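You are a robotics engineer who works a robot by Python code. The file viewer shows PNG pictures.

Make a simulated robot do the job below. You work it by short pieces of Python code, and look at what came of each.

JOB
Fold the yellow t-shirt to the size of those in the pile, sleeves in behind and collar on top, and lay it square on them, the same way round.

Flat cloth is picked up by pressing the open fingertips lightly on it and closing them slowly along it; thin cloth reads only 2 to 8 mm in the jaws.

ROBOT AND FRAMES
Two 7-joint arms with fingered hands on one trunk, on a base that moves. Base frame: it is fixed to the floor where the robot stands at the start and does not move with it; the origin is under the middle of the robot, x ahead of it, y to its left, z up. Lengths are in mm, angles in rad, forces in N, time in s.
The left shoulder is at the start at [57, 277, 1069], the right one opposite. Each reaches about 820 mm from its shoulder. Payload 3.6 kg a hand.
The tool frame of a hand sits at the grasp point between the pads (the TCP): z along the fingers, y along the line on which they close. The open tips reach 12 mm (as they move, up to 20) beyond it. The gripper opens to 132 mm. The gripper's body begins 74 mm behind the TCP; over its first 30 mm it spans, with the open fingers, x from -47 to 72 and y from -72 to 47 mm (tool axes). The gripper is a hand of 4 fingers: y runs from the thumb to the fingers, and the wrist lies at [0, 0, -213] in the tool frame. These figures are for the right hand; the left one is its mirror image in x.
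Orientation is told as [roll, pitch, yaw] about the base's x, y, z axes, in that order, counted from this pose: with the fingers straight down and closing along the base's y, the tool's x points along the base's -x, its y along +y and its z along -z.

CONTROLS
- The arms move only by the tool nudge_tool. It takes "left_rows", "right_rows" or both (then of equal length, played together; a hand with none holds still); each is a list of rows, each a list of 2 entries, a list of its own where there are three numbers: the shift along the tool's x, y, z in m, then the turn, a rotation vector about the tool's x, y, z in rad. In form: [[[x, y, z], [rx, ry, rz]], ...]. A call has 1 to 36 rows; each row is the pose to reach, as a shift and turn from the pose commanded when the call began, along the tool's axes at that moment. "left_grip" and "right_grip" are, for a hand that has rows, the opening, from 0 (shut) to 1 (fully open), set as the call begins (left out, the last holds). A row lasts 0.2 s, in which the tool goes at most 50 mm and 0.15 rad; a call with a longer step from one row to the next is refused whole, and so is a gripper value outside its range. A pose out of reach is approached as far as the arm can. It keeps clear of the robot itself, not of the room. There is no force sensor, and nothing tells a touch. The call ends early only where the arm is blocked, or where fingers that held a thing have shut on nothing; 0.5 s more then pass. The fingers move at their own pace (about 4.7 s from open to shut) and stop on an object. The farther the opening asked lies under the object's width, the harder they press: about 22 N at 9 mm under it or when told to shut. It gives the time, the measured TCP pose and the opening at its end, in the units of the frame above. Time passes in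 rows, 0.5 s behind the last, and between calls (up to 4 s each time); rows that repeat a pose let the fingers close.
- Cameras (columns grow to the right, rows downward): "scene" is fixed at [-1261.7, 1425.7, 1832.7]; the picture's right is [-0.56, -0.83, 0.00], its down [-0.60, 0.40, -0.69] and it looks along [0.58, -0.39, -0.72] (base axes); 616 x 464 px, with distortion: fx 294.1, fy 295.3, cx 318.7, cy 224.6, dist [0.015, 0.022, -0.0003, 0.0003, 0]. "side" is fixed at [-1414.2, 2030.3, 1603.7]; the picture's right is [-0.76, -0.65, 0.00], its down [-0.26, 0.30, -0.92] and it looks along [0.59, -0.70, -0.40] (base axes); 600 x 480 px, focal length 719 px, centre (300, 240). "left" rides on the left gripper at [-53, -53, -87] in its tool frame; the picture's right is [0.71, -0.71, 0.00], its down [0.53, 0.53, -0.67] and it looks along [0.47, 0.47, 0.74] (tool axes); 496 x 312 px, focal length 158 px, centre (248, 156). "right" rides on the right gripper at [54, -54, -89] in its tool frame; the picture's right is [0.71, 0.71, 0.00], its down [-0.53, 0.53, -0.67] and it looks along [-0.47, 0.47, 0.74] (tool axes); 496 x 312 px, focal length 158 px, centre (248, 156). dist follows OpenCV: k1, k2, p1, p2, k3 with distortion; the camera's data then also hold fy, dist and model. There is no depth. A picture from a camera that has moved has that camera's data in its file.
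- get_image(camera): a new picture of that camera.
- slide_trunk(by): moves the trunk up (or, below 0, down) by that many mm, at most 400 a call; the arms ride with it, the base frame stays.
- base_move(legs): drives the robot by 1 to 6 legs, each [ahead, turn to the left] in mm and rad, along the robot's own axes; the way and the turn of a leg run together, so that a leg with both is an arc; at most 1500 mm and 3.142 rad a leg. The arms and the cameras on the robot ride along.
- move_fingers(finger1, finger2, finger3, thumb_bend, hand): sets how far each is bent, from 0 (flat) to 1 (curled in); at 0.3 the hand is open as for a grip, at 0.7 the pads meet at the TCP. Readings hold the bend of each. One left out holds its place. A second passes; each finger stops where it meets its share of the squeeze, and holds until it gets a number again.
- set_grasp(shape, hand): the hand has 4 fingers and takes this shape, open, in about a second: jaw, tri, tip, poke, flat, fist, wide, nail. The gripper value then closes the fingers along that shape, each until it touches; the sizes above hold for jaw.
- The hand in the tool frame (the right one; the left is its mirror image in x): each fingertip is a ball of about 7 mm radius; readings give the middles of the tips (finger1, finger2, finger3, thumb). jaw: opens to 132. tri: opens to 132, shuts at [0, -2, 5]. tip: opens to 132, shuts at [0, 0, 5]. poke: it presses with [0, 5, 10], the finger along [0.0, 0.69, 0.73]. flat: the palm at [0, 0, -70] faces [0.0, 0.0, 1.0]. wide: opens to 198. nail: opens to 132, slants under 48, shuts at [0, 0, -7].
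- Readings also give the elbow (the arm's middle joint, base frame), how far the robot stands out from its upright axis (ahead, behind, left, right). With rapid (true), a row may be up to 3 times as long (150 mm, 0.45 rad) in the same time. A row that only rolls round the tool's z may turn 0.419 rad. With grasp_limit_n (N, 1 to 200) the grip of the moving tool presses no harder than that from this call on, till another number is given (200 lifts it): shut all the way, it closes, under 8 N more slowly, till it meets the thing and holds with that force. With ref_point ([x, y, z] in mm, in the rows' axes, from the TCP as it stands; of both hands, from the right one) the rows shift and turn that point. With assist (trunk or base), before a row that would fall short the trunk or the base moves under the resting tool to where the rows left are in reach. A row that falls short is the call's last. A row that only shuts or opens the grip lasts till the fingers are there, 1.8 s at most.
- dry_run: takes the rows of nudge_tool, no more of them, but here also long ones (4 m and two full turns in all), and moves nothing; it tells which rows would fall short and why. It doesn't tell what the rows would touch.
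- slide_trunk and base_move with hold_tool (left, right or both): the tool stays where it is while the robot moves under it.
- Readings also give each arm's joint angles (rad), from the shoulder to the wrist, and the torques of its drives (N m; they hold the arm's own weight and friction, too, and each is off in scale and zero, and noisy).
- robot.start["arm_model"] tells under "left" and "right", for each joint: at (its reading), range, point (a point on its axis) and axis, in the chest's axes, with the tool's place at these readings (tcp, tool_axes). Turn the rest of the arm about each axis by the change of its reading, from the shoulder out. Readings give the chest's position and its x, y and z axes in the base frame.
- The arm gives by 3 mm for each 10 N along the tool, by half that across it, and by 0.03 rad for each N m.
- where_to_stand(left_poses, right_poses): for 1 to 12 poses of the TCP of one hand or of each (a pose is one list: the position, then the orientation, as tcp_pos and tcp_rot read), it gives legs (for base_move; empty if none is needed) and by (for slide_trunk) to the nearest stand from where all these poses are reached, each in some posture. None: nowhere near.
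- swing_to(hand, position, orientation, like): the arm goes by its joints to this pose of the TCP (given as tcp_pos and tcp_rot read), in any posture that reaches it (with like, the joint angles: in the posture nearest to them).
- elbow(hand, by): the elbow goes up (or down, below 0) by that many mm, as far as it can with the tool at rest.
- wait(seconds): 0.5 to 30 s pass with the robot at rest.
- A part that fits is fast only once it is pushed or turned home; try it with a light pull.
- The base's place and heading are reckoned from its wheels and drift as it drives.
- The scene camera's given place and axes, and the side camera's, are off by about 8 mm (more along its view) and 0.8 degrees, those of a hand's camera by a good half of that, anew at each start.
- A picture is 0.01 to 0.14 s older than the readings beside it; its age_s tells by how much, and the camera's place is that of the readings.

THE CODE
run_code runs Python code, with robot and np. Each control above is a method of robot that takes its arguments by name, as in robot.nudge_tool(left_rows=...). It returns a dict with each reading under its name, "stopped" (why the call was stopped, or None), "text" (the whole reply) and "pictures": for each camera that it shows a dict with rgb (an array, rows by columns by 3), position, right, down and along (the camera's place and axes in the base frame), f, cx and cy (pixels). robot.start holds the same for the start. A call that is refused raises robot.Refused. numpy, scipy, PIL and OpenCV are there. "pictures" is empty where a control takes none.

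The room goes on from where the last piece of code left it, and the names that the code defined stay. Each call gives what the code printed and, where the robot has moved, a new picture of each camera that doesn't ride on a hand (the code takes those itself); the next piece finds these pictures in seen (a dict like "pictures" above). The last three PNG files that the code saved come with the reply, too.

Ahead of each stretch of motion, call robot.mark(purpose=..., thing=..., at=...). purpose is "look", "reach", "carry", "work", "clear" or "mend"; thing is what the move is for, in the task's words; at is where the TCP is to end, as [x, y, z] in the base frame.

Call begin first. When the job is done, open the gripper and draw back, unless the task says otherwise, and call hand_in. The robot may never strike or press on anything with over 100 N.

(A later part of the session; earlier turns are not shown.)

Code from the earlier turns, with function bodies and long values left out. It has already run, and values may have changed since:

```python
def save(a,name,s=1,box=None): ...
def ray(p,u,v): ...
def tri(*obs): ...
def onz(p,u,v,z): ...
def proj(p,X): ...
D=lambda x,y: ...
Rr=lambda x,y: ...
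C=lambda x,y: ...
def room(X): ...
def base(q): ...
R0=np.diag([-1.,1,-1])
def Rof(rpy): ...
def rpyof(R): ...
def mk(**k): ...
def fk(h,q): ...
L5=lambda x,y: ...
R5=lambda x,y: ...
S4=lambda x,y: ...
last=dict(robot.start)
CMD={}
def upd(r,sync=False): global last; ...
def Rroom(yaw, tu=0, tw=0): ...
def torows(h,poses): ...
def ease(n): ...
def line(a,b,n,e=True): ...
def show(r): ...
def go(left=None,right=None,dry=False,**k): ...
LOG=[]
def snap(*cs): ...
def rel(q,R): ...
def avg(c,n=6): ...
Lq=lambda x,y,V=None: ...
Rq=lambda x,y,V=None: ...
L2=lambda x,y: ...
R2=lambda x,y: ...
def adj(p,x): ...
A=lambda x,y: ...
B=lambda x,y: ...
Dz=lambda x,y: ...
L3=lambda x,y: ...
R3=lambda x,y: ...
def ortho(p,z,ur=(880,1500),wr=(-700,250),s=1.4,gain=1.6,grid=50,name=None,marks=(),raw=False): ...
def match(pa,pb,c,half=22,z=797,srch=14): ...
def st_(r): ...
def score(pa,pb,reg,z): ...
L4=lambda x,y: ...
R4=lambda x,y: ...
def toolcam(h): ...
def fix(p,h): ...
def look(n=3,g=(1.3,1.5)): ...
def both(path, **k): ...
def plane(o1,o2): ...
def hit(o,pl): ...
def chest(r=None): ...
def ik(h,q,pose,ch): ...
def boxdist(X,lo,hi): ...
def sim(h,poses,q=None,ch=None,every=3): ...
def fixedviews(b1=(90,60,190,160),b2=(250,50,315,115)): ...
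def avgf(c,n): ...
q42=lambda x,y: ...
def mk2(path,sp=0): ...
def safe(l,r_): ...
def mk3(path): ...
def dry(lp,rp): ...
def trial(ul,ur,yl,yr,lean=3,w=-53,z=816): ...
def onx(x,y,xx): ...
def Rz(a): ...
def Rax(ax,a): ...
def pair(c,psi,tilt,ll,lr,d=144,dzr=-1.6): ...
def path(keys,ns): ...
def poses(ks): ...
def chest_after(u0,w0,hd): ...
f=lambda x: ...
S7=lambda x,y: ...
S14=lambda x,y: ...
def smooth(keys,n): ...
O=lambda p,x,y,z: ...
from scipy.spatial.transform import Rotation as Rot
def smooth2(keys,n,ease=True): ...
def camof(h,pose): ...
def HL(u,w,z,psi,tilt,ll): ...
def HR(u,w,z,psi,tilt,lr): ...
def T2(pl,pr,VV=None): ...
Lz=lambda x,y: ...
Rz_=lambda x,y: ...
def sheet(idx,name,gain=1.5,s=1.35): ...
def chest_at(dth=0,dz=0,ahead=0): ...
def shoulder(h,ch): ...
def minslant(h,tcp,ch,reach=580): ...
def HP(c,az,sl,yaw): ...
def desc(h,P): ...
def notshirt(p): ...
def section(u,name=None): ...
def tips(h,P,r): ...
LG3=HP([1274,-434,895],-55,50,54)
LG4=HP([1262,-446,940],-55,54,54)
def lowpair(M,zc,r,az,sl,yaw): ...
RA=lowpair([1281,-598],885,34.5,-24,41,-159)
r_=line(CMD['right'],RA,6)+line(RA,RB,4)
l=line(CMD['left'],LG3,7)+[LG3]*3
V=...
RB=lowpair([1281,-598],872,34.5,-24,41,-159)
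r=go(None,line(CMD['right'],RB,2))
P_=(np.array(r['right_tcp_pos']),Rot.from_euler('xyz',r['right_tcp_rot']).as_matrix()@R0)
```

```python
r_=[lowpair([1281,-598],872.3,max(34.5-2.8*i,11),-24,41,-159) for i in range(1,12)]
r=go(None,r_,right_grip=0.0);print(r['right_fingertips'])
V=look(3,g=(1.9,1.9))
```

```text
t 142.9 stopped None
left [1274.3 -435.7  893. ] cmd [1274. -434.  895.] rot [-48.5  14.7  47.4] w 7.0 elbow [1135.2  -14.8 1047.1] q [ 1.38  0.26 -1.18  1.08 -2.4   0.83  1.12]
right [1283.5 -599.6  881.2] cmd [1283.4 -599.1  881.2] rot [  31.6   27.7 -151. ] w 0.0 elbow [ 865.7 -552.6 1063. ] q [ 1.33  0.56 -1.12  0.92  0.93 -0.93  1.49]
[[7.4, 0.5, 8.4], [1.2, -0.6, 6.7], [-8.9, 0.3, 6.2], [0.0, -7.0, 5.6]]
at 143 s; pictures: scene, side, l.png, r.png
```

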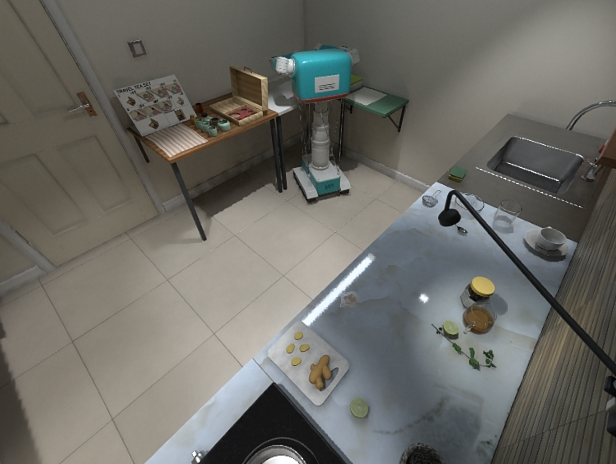

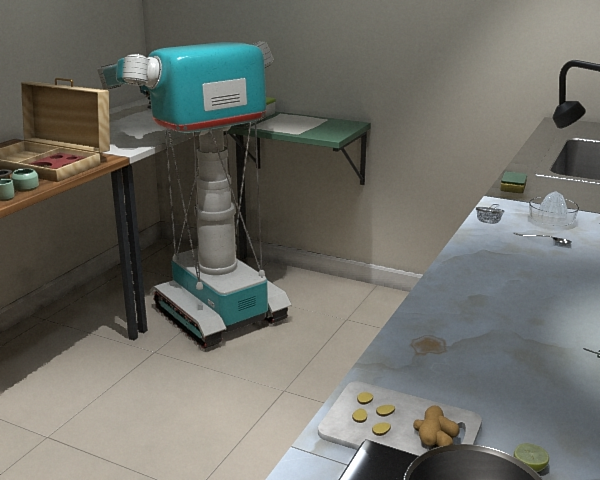

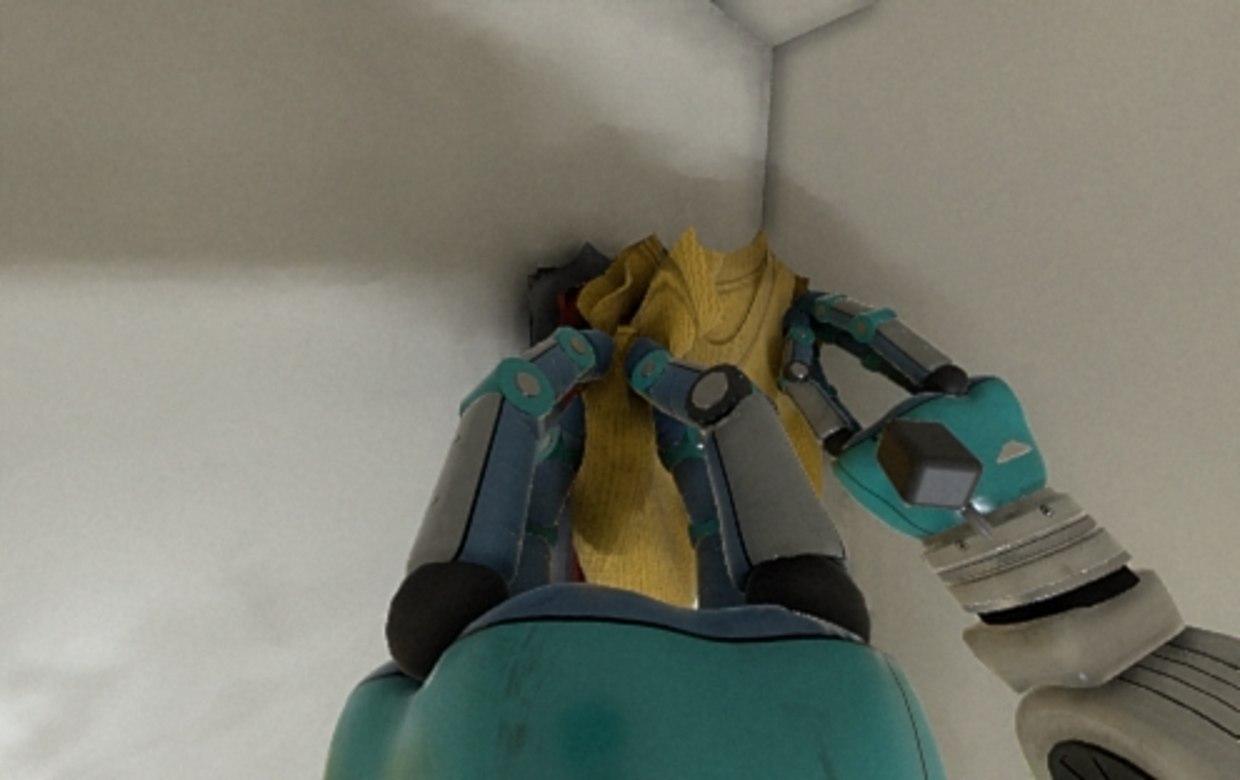

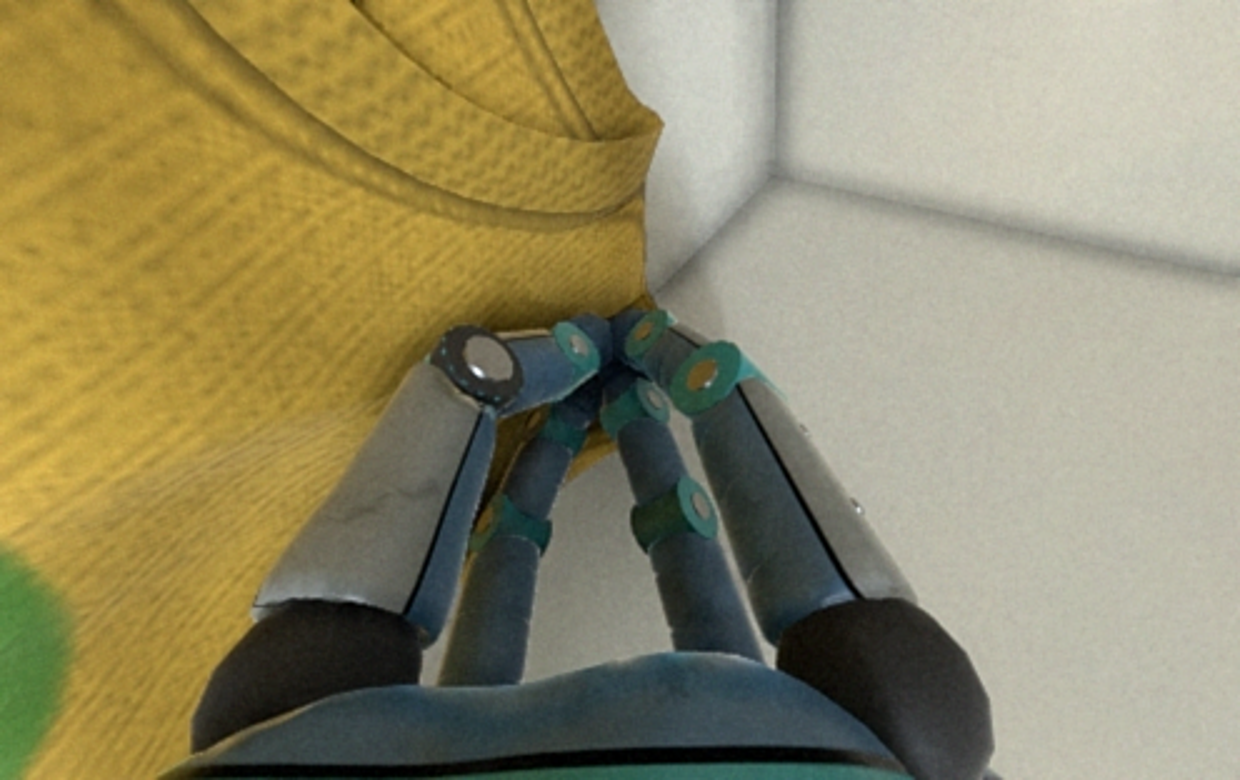

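```python
RA=lowpair([1275,-596],898,34.5,-24,41,-159)
up=(CMD['right'][0]+[0,0,14],CMD['right'][1])
r=go(None,line(CMD['right'],up,2)+line(up,RA,6),right_grip=0.42);print(r['right_fingertips'])
V=look(4,g=(1.9,1.9))
ortho(V['right'],868,ur=(1140,1380),wr=(-700,-480),s=4,gain=2.0,grid=25,name='o.png')
```

```text
t 144.9 stopped None
left [1274.3 -435.7  893. ] cmd [1274. -434.  895.] rot [-48.5  14.7  47.4] w 7.0 elbow [1135.2  -14.8 1047.1] q [ 1.38  0.26 -1.18  1.08 -2.4   0.83  1.12]
right [1289.  -602.8  916.3] cmd [1288.8 -602.2  917.8] rot [  31.5   27.8 -151. ] w 55.0 elbow [ 870.3 -551.6 1084.1] q [ 1.4   0.56 -1.12  0.89  0.99 -0.97  1.45]
[[34.0, 0.4, 6.1], [-0.2, 35.8, 5.3], [-34.8, -0.1, 4.6], [-0.2, -35.6, 5.2]]
at 145 s; pictures: scene, side, l.png, r.png, o.png
```

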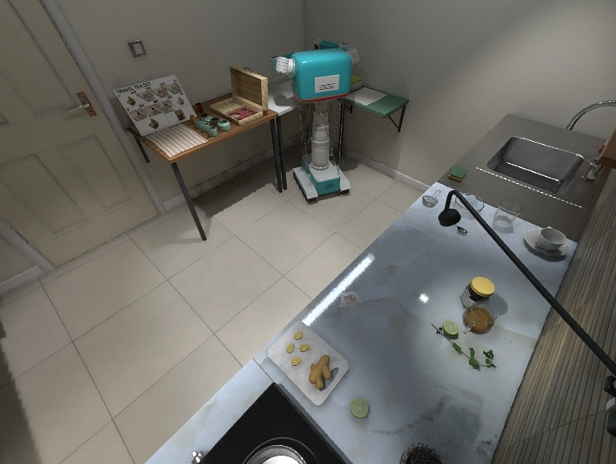

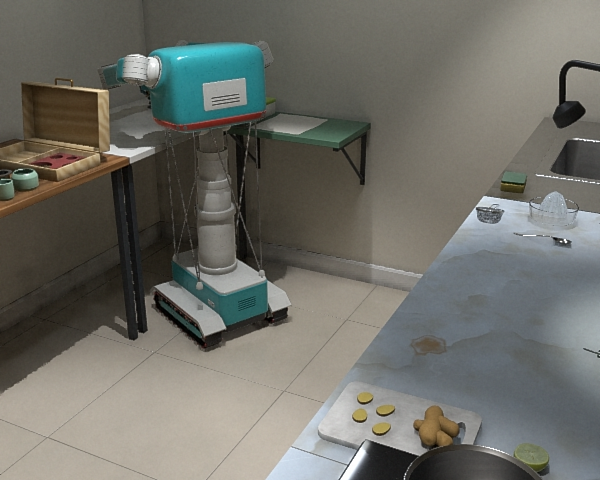

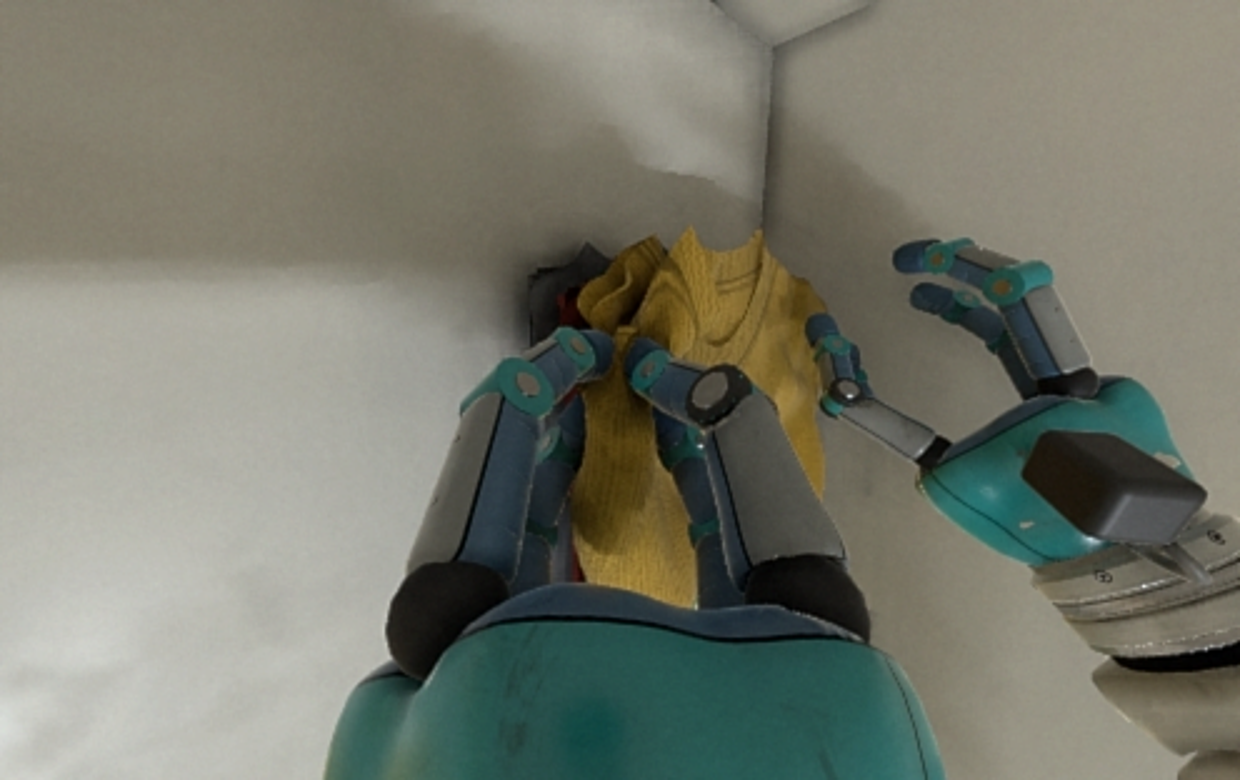

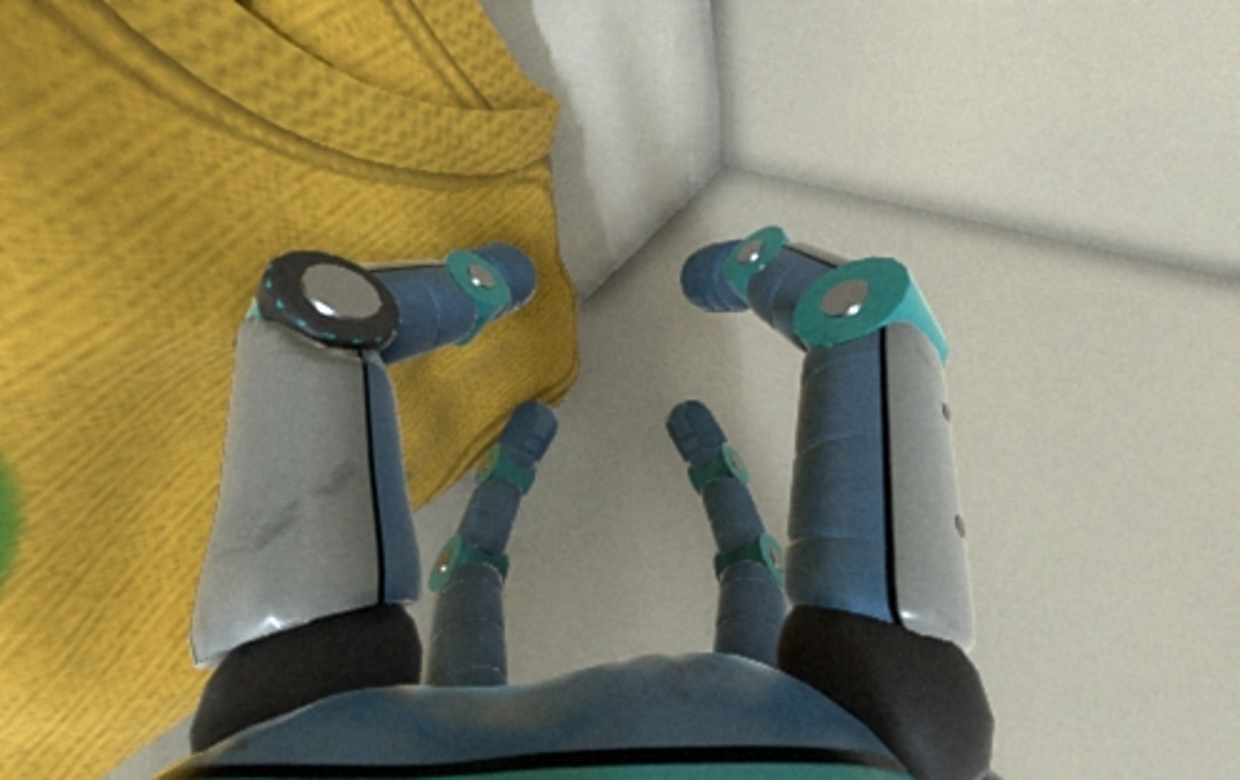

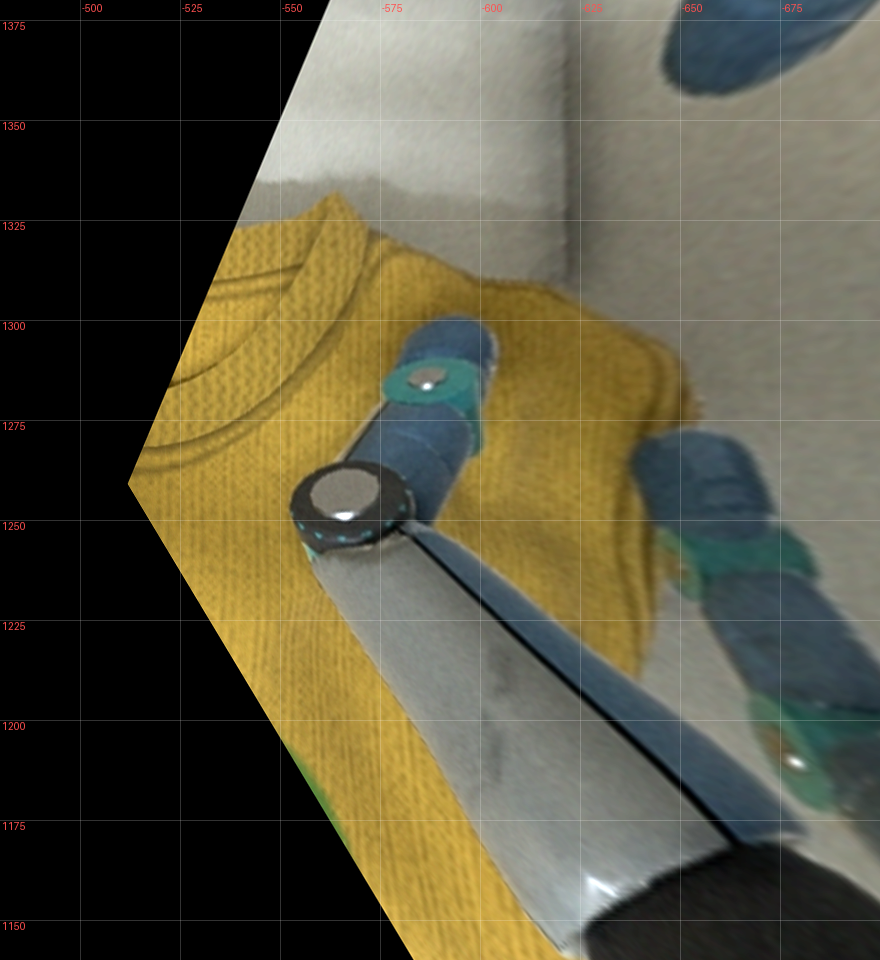

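```python
o1=ortho(V['right'],865,ur=(1100,1380),wr=(-700,-490),s=3,gain=2.0,grid=25)
LG5=HP([1270,-408,893],-55,50,54)
robot.mark(purpose='mend',thing='yellow t-shirt: draw its right side onto the pile',at=[float(x) for x in LG5[0]])
r=go(line(CMD['left'],LG5,6),None)
V=look(4,g=(1.9,1.9))
o2=ortho(V['right'],865,ur=(1100,1380),wr=(-700,-490),s=3,gain=2.0,grid=25)
save(np.hstack([np.array(o1),np.array(o2)]),'o.png')
```

```text
t 147.2 stopped None
left [1269.7 -409.4  891.6] cmd [1270. -408.  893.] rot [-48.5  14.8  47.4] w 7.0 elbow [1148.6   13.8 1041. ] q [ 1.33  0.35 -1.17  1.25 -2.44  0.88  1.18]
right [1289.2 -602.6  916.2] cmd [1288.8 -602.2  917.8] rot [  31.6   27.8 -150.9] w 55.0 elbow [ 870.4 -550.8 1083. ] q [ 1.4   0.56 -1.12  0.89  0.99 -0.97  1.45]
at 147 s; pictures: scene, side, l.png, r.png, o.png
```

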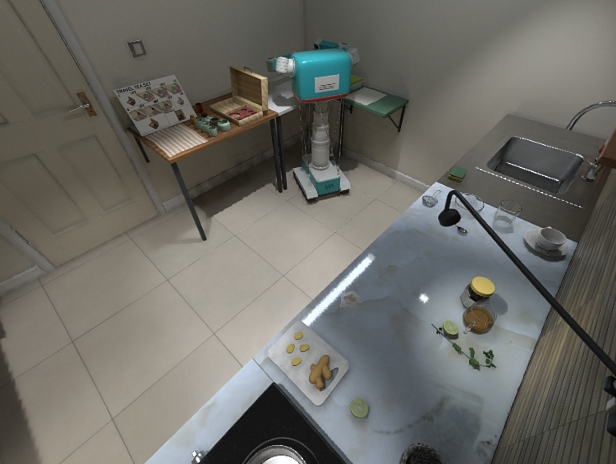

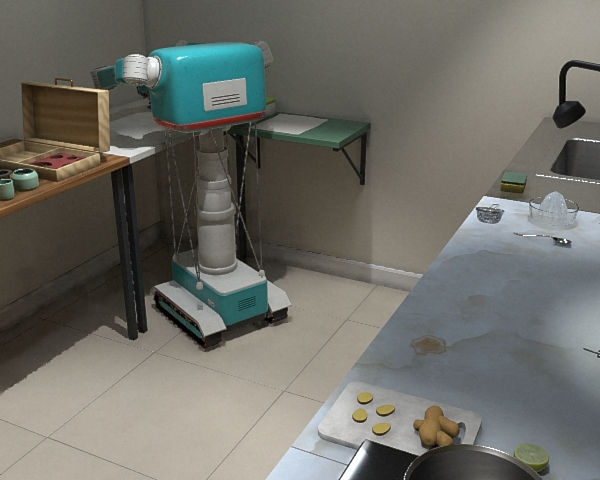

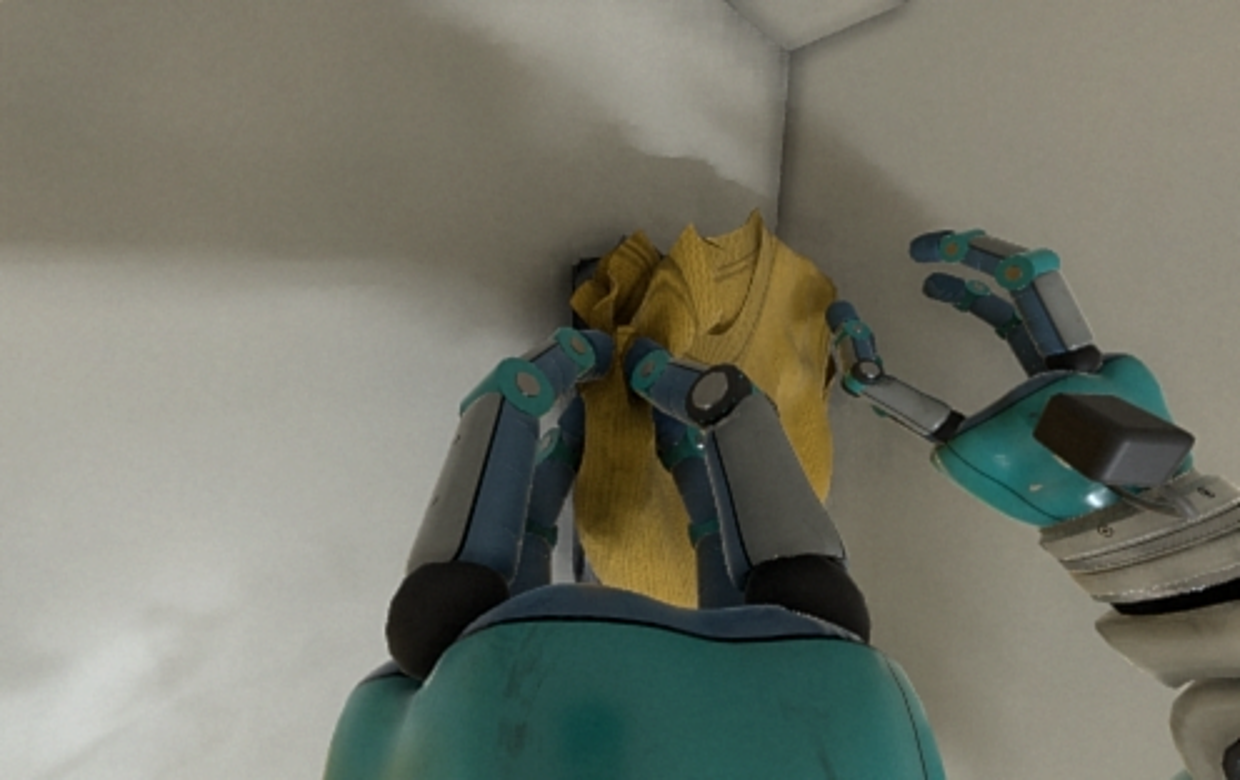

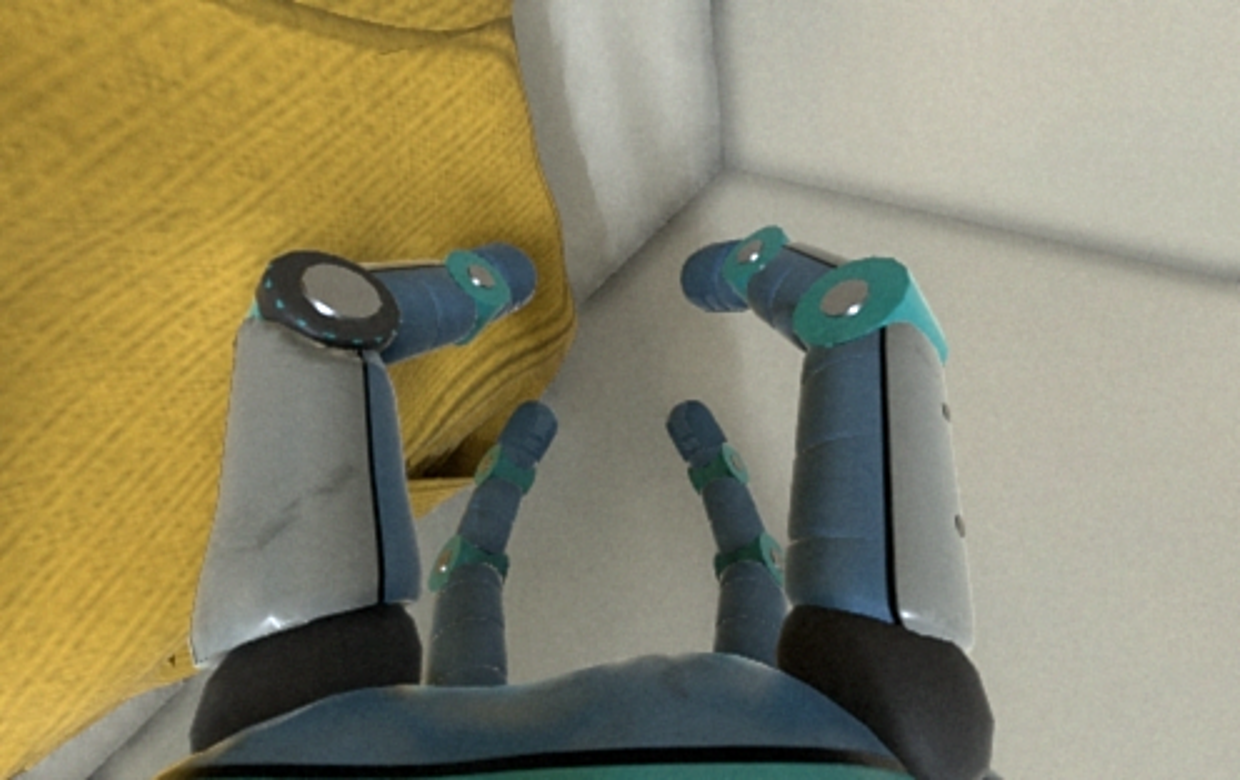

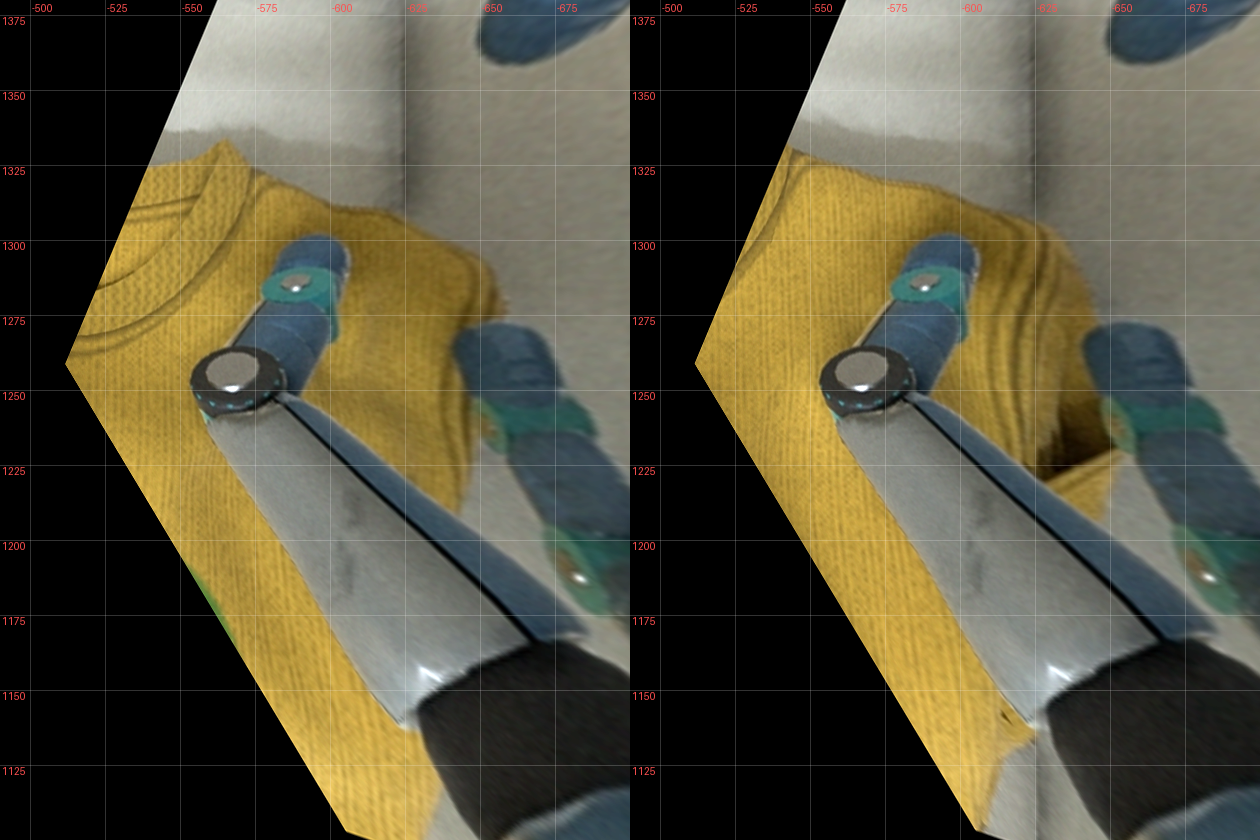

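```python
tg=np.array([[1105,-620,860],[1200,-650,860],[1310,-650,860],[1330,-500,870],[1200,-500,880]],float)
for k in (([1215,-595,985],-50,30,-159),([1200,-600,985],-55,32,-170),([1190,-600,990],-50,32,-150),([1180,-600,990],-45,34,-140)):
    P_=HP(*k);print(k,proj(camof('right',P_),base(tg)).round().tolist());desc('right',P_)
```

```text
([1215, -595, 985], -50, 30, -159) [[132.0, 135.0], [209.0, 107.0], [278.0, 59.0], [276.0, -265.0], [52.0, -78.0]]
right z [ 0.32 -0.38 -0.87] cam [1221. -495. 1044.] wrist [1146. -513. 1170.] tips30 [[1244.0, -585.0, 986.0], [1225.0, -622.0, 995.0], [1189.0, -609.0, 976.0], [1208.0, -572.0, 966.0]]
([1200, -600, 985], -55, 32, -170) [[150.0, 138.0], [217.0, 98.0], [282.0, 32.0], [221.0, -425.0], [30.0, -73.0]]
right z [ 0.3  -0.43 -0.85] cam [1219. -502. 1046.] wrist [1135. -508. 1166.] tips30 [[1230.0, -595.0, 988.0], [1204.0, -628.0, 995.0], [1173.0, -609.0, 974.0], [1199.0, -576.0, 966.0]]
([1190, -600, 990], -50, 32, -150) [[129.0, 102.0], [216.0, 85.0], [291.0, 48.0], [371.0, -308.0], [97.0, -198.0]]
right z [ 0.34 -0.41 -0.85] cam [1184. -496. 1041.] wrist [1117. -514. 1171.] tips30 [[1217.0, -586.0, 988.0], [1204.0, -625.0, 1001.0], [1166.0, -618.0, 983.0], [1180.0, -580.0, 970.0]]
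([1180, -600, 990], -45, 34, -140) [[122.0, 83.0], [217.0, 80.0], [291.0, 56.0], [404.0, -224.0], [163.0, -240.0]]
right z [ 0.4  -0.4  -0.83] cam [1158. -495. 1036.] wrist [1096. -516. 1167.] tips30 [[1205.0, -582.0, 987.0], [1198.0, -621.0, 1003.0], [1159.0, -622.0, 984.0], [1166.0, -583.0, 969.0]]
at 147 s; pictures: none, as the robot has not moved
```

```python
RV=HP([1185,-598,990],-45,32,-140)
r_=line(CMD['right'],RV,7);sim('right',r_,every=7)
if robot.dry_run(right_rows=torows('right',r_))['text'].startswith('every'):
    robot.mark(purpose='look',thing='yellow t-shirt: its right side',at=[float(x) for x in RV[0]])
    r=go(None,r_,right_grip=0.2)
    V=look(8,g=(1.9,1.9));VE=V
    ortho(V['right'],862,ur=(1060,1380),wr=(-700,-470),s=3.2,gain=2.0,grid=25,name='o.png')
```

```text
right 6 q [ 1.52  0.82 -1.19  1.34  1.1  -1.43  1.26] minmargin 0.57 j6 err 0.000 elbow [ 828. -597. 1144.] wrist [1105. -518. 1171.] lid 769
t 149.1 stopped None
left [1269.8 -409.   890.8] cmd [1270. -408.  893.] rot [-48.5  14.8  47.4] w 7.0 elbow [1148.6   13.8 1041. ] q [ 1.33  0.35 -1.17  1.24 -2.45  0.88  1.18]
right [1184.7 -597.9  989.2] cmd [1185. -598.  990.] rot [  31.8    2.7 -139.1] w 25.7 elbow [ 827.  -597.4 1145.9] q [ 1.52  0.83 -1.19  1.35  1.11 -1.43  1.26]
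at 149 s; pictures: scene, side, l.png, r.png, o.png
```

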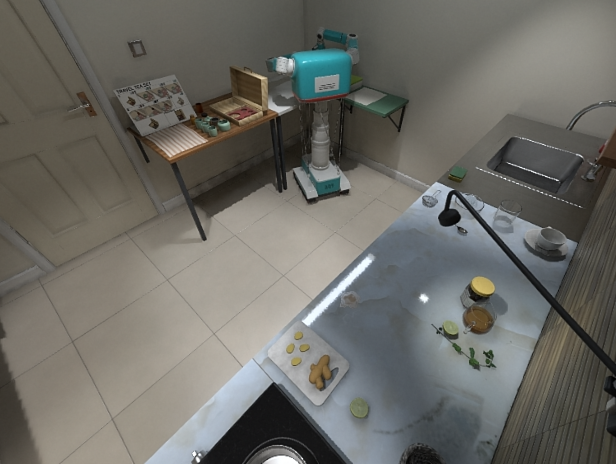

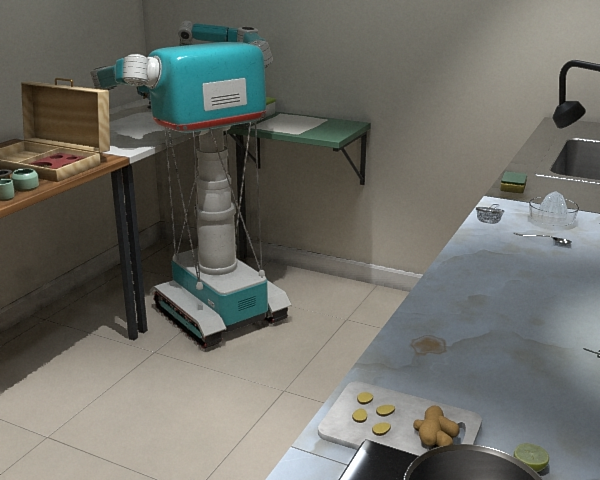

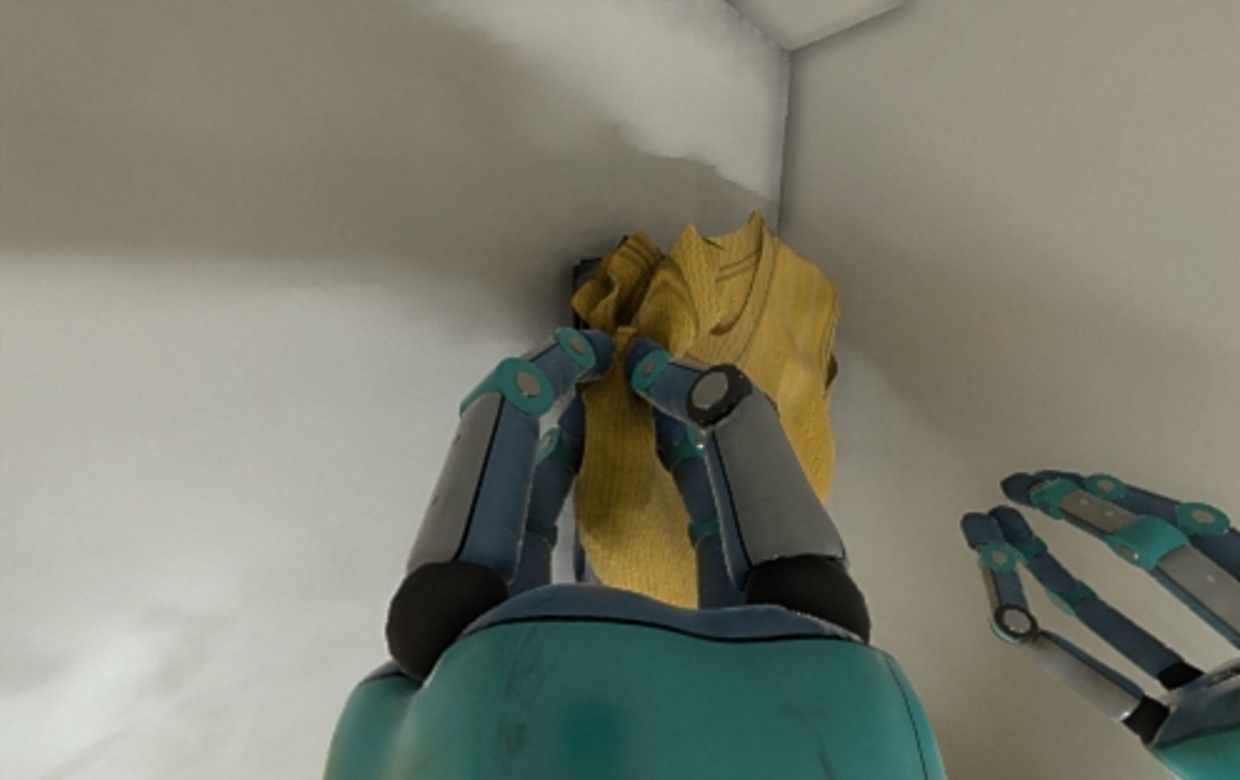

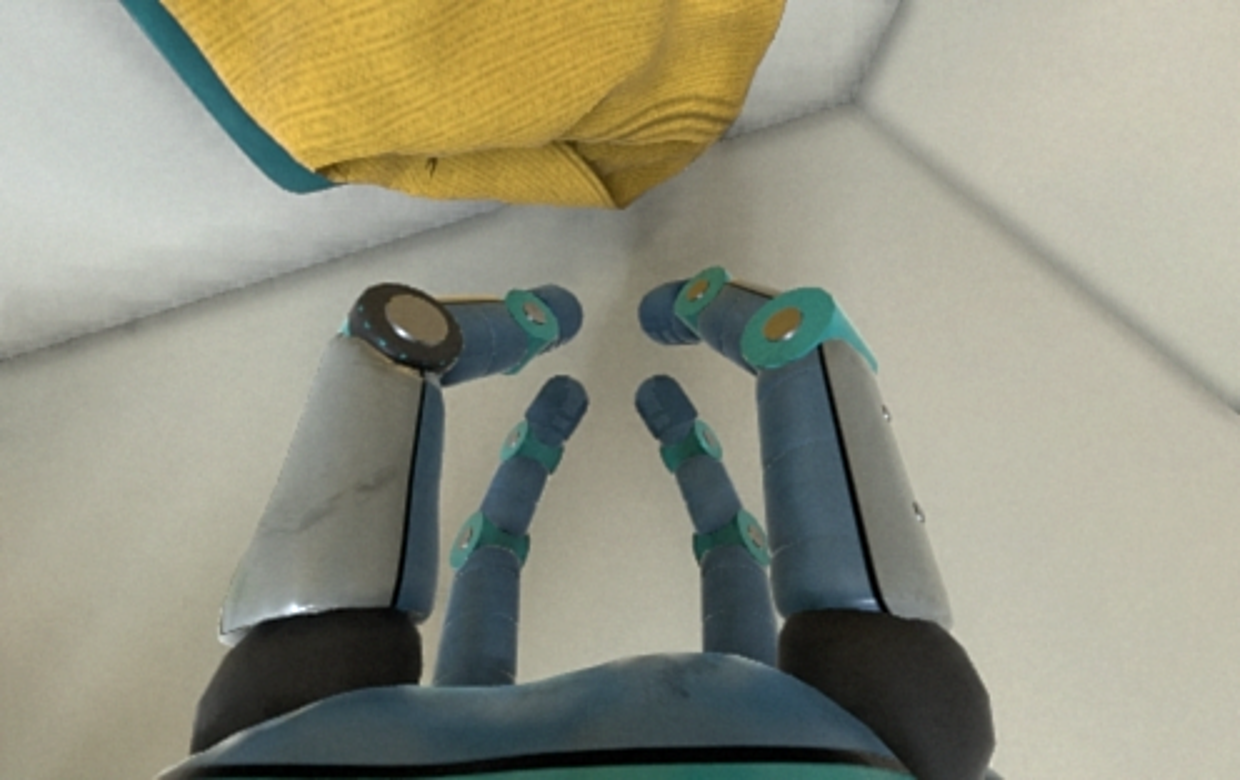

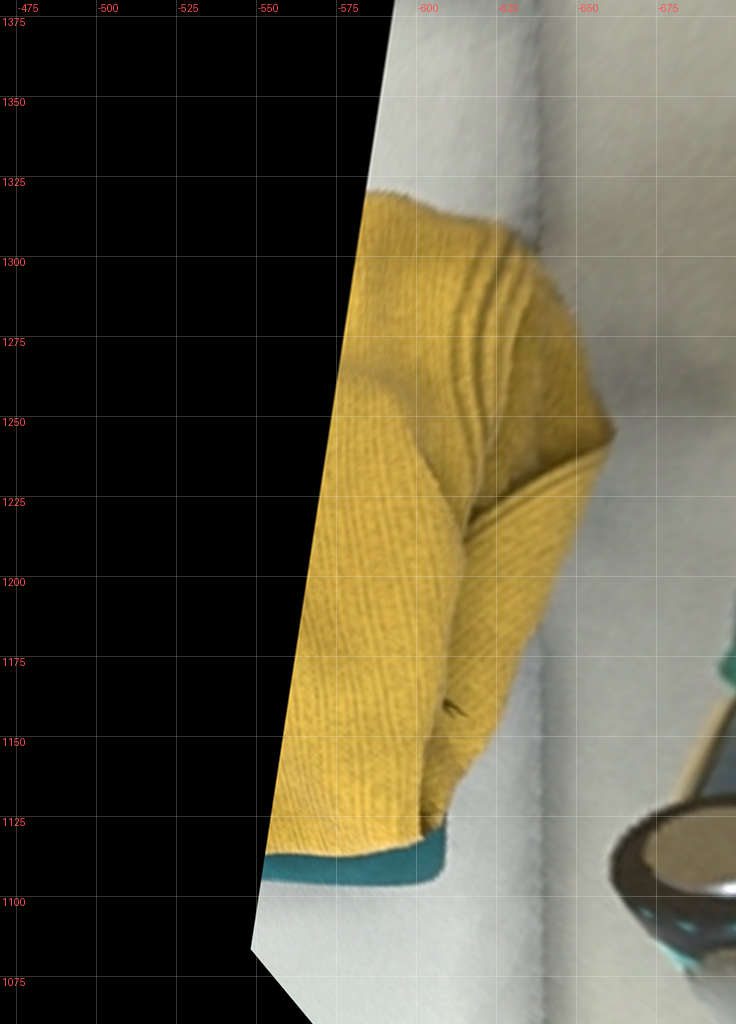

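```python
print(room(onz(LOG[-12]['left'],200+305/6,80+230/6,853)) if False else '')
for i in range(-12,0):print(i,room(LOG[i]['left']['position']).round(),room(LOG[i]['right']['position']).round())
LH=HP([1205,-440,985],-60,52,54)
RV2=HP([1100,-590,1000],-20,15,-150)
l=line(CMD['left'],LH,8);r_=line(CMD['right'],RV2,8)
sim('left',l,every=4);sim('right',r_,every=2);desc('left',LH);desc('right',RV2)
```

```text
-12 [1290. -298.  973.] [1246. -538. 1012.]
-11 [1290. -298.  973.] [1246. -538. 1012.]
-10 [1316. -369.  964.] [1246. -538. 1013.]
-9 [1314. -371.  963.] [1245. -536. 1014.]
-8 [1308. -354.  980.] [1246. -538. 1013.]
-7 [1308. -354.  980.] [1246. -538. 1013.]
-6 [1293. -361. 1021.] [1246. -538. 1012.]
-5 [1308. -354.  979.] [1276. -522.  952.]
-4 [1308. -355.  978.] [1265. -517.  943.]
-3 [1309. -355.  978.] [1271. -521.  978.]
-2 [1304. -329.  977.] [1271. -520.  978.]
-1 [1304. -329.  977.] [1168. -505. 1035.]
left 3 q [ 1.39  0.34 -1.13  1.33 -2.42  0.97  1.22] minmargin 0.44 j5 err 0.000 elbow [1150.    5. 1061.] wrist [1149. -285. 1073.] lid 240
left 7 q [ 1.46  0.32 -1.09  1.38 -2.39  1.04  1.27] minmargin 0.48 j5 err 0.000 elbow [1147.   -9. 1081.] wrist [1121. -295. 1116.] lid 254
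right 1 q [ 1.51  0.86 -1.16  1.38  1.18 -1.47  1.28] minmargin 0.54 j6 err 0.000 elbow [ 817. -606. 1146.] wrist [1094. -528. 1180.] lid 779
right 3 q [ 1.49  0.92 -1.11  1.43  1.28 -1.51  1.31] minmargin 0.50 j6 err 0.000 elbow [ 801. -617. 1147.] wrist [1077. -543. 1191.] lid 796
right 5 q [ 1.46  0.98 -1.06  1.47  1.39 -1.54  1.34] minmargin 0.46 j6 err 0.000 elbow [ 784. -627. 1147.] wrist [1060. -559. 1201.] lid 813
right 7 q [ 1.44  1.02 -1.03  1.5   1.46 -1.57  1.36] minmargin 0.44 j6 err 0.000 elbow [ 772. -634. 1147.] wrist [1048. -571. 1206.] lid 824
left z [ 0.39 -0.68 -0.62] cam [1240. -359. 1061.] wrist [1121. -295. 1116.] tips30 [[1227.0, -423.0, 972.0], [1188.0, -435.0, 960.0], [1187.0, -464.0, 992.0], [1226.0, -452.0, 1004.0]]
right z [ 0.24 -0.09 -0.97] cam [1099. -508. 1083.] wrist [1048. -571. 1206.] tips30 [[1127.0, -575.0, 1000.0], [1116.0, -616.0, 1001.0], [1076.0, -606.0, 990.0], [1087.0, -565.0, 989.0]]
at 149 s; pictures: none, as the robot has not moved
```

```python
robot.mark(purpose='mend',thing='yellow t-shirt: open its top half',at=[float(x) for x in LH[0]])
r=robot.elbow(hand='right',by=130);upd(r,sync=False);show(r)
sim('right',r_,every=2);print(safe(l,r_))
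```

```text
t 150.9 stopped None
left [1269.9 -408.9  890.9] cmd [1270. -408.  893.] rot [-48.5  14.8  47.4] w 7.0 elbow [1150.5   13.3 1046. ] q [ 1.35  0.36 -1.2   1.25 -2.44  0.87  1.2 ]
right [1185.4 -598.8  988.7] cmd [1185. -598.  990.] rot [  31.8    2.8 -139.3] w 25.7 elbow [ 835.2 -538.7 1276. ] q [ 2.08  0.76 -2.19  1.34  1.74 -0.87  1.36]
right 1 q [ 2.09  0.81 -2.17  1.38  1.8  -0.9   1.33] minmargin 0.40 j3 err 0.000 elbow [ 823. -549. 1279.] wrist [1094. -528. 1180.] lid 779
right 3 q [ 2.09  0.89 -2.14  1.43  1.89 -0.94  1.3 ] minmargin 0.43 j3 err 0.000 elbow [ 804. -564. 1283.] wrist [1077. -543. 1191.] lid 796
right 5 q [ 2.09  0.97 -2.11  1.47  1.98 -0.98  1.27] minmargin 0.46 j3 err 0.000 elbow [ 784. -578. 1284.] wrist [1060. -559. 1201.] lid 813
right 7 q [ 2.09  1.03 -2.09  1.5   2.04 -1.01  1.25] minmargin 0.47 j3 err 0.000 elbow [ 770. -587. 1284.] wrist [1048. -571. 1206.] lid 824
every row is in reach
True
at 151 s; pictures: scene, side
```

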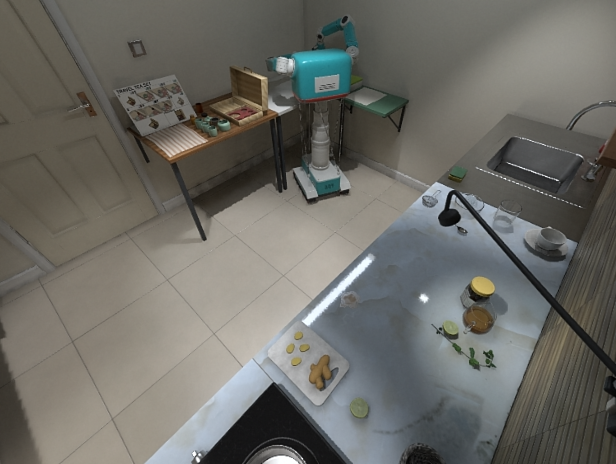

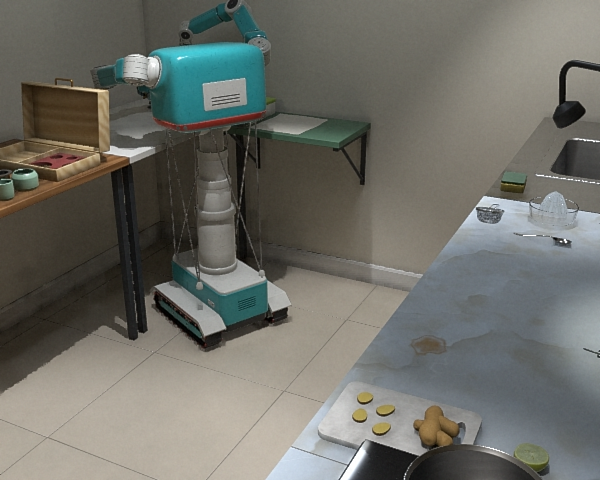

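```python
RV2=HP([1110,-585,1000],-5,32,-105)
r_=line(CMD['right'],RV2,8);sim('right',r_,every=4);desc('right',RV2)
if safe(l,r_):
    r=go(l,r_)
    V=look(6,g=(2.0,1.9));VF=V
    save(np.clip(V['left']['rgb']*2.3,0,255).astype(np.uint8),'a.png',5,box=(120,30,360,240))
```

```text
right 3 q [ 2.11  0.98 -2.17  1.59  1.69 -0.72  1.1 ] minmargin 0.40 j3 err 0.000 elbow [ 781. -578. 1287.] wrist [1046. -544. 1176.] lid 795
right 7 q [ 2.08  1.18 -2.09  1.73  1.8  -0.66  0.66] minmargin 0.47 j3 err 0.000 elbow [ 727. -612. 1278.] wrist [ 998. -575. 1181.] lid 824
right z [ 0.53 -0.05 -0.85] cam [1032. -515. 1051.] wrist [ 998. -575. 1181.] tips30 [[1120.0, -556.0, 998.0], [1137.0, -593.0, 1011.0], [1106.0, -614.0, 993.0], [1088.0, -578.0, 980.0]]
every row is in reach
t 152.9 stopped None
left [1204.8 -440.7  983.8] cmd [1205. -440.  985.] rot [-49.6  18.6  45.5] w 7.0 elbow [1146.3   -8.5 1084. ] q [ 1.47  0.32 -1.11  1.38 -2.39  1.04  1.28]
right [1110.3 -585.6  999.2] cmd [1110. -585. 1000.] rot [  32.     5.4 -103.7] w 25.7 elbow [ 724.9 -613.1 1277. ] q [ 2.07  1.19 -2.08  1.74  1.78 -0.66  0.68]
at 153 s; pictures: scene, side, l.png, r.png, a.png
```

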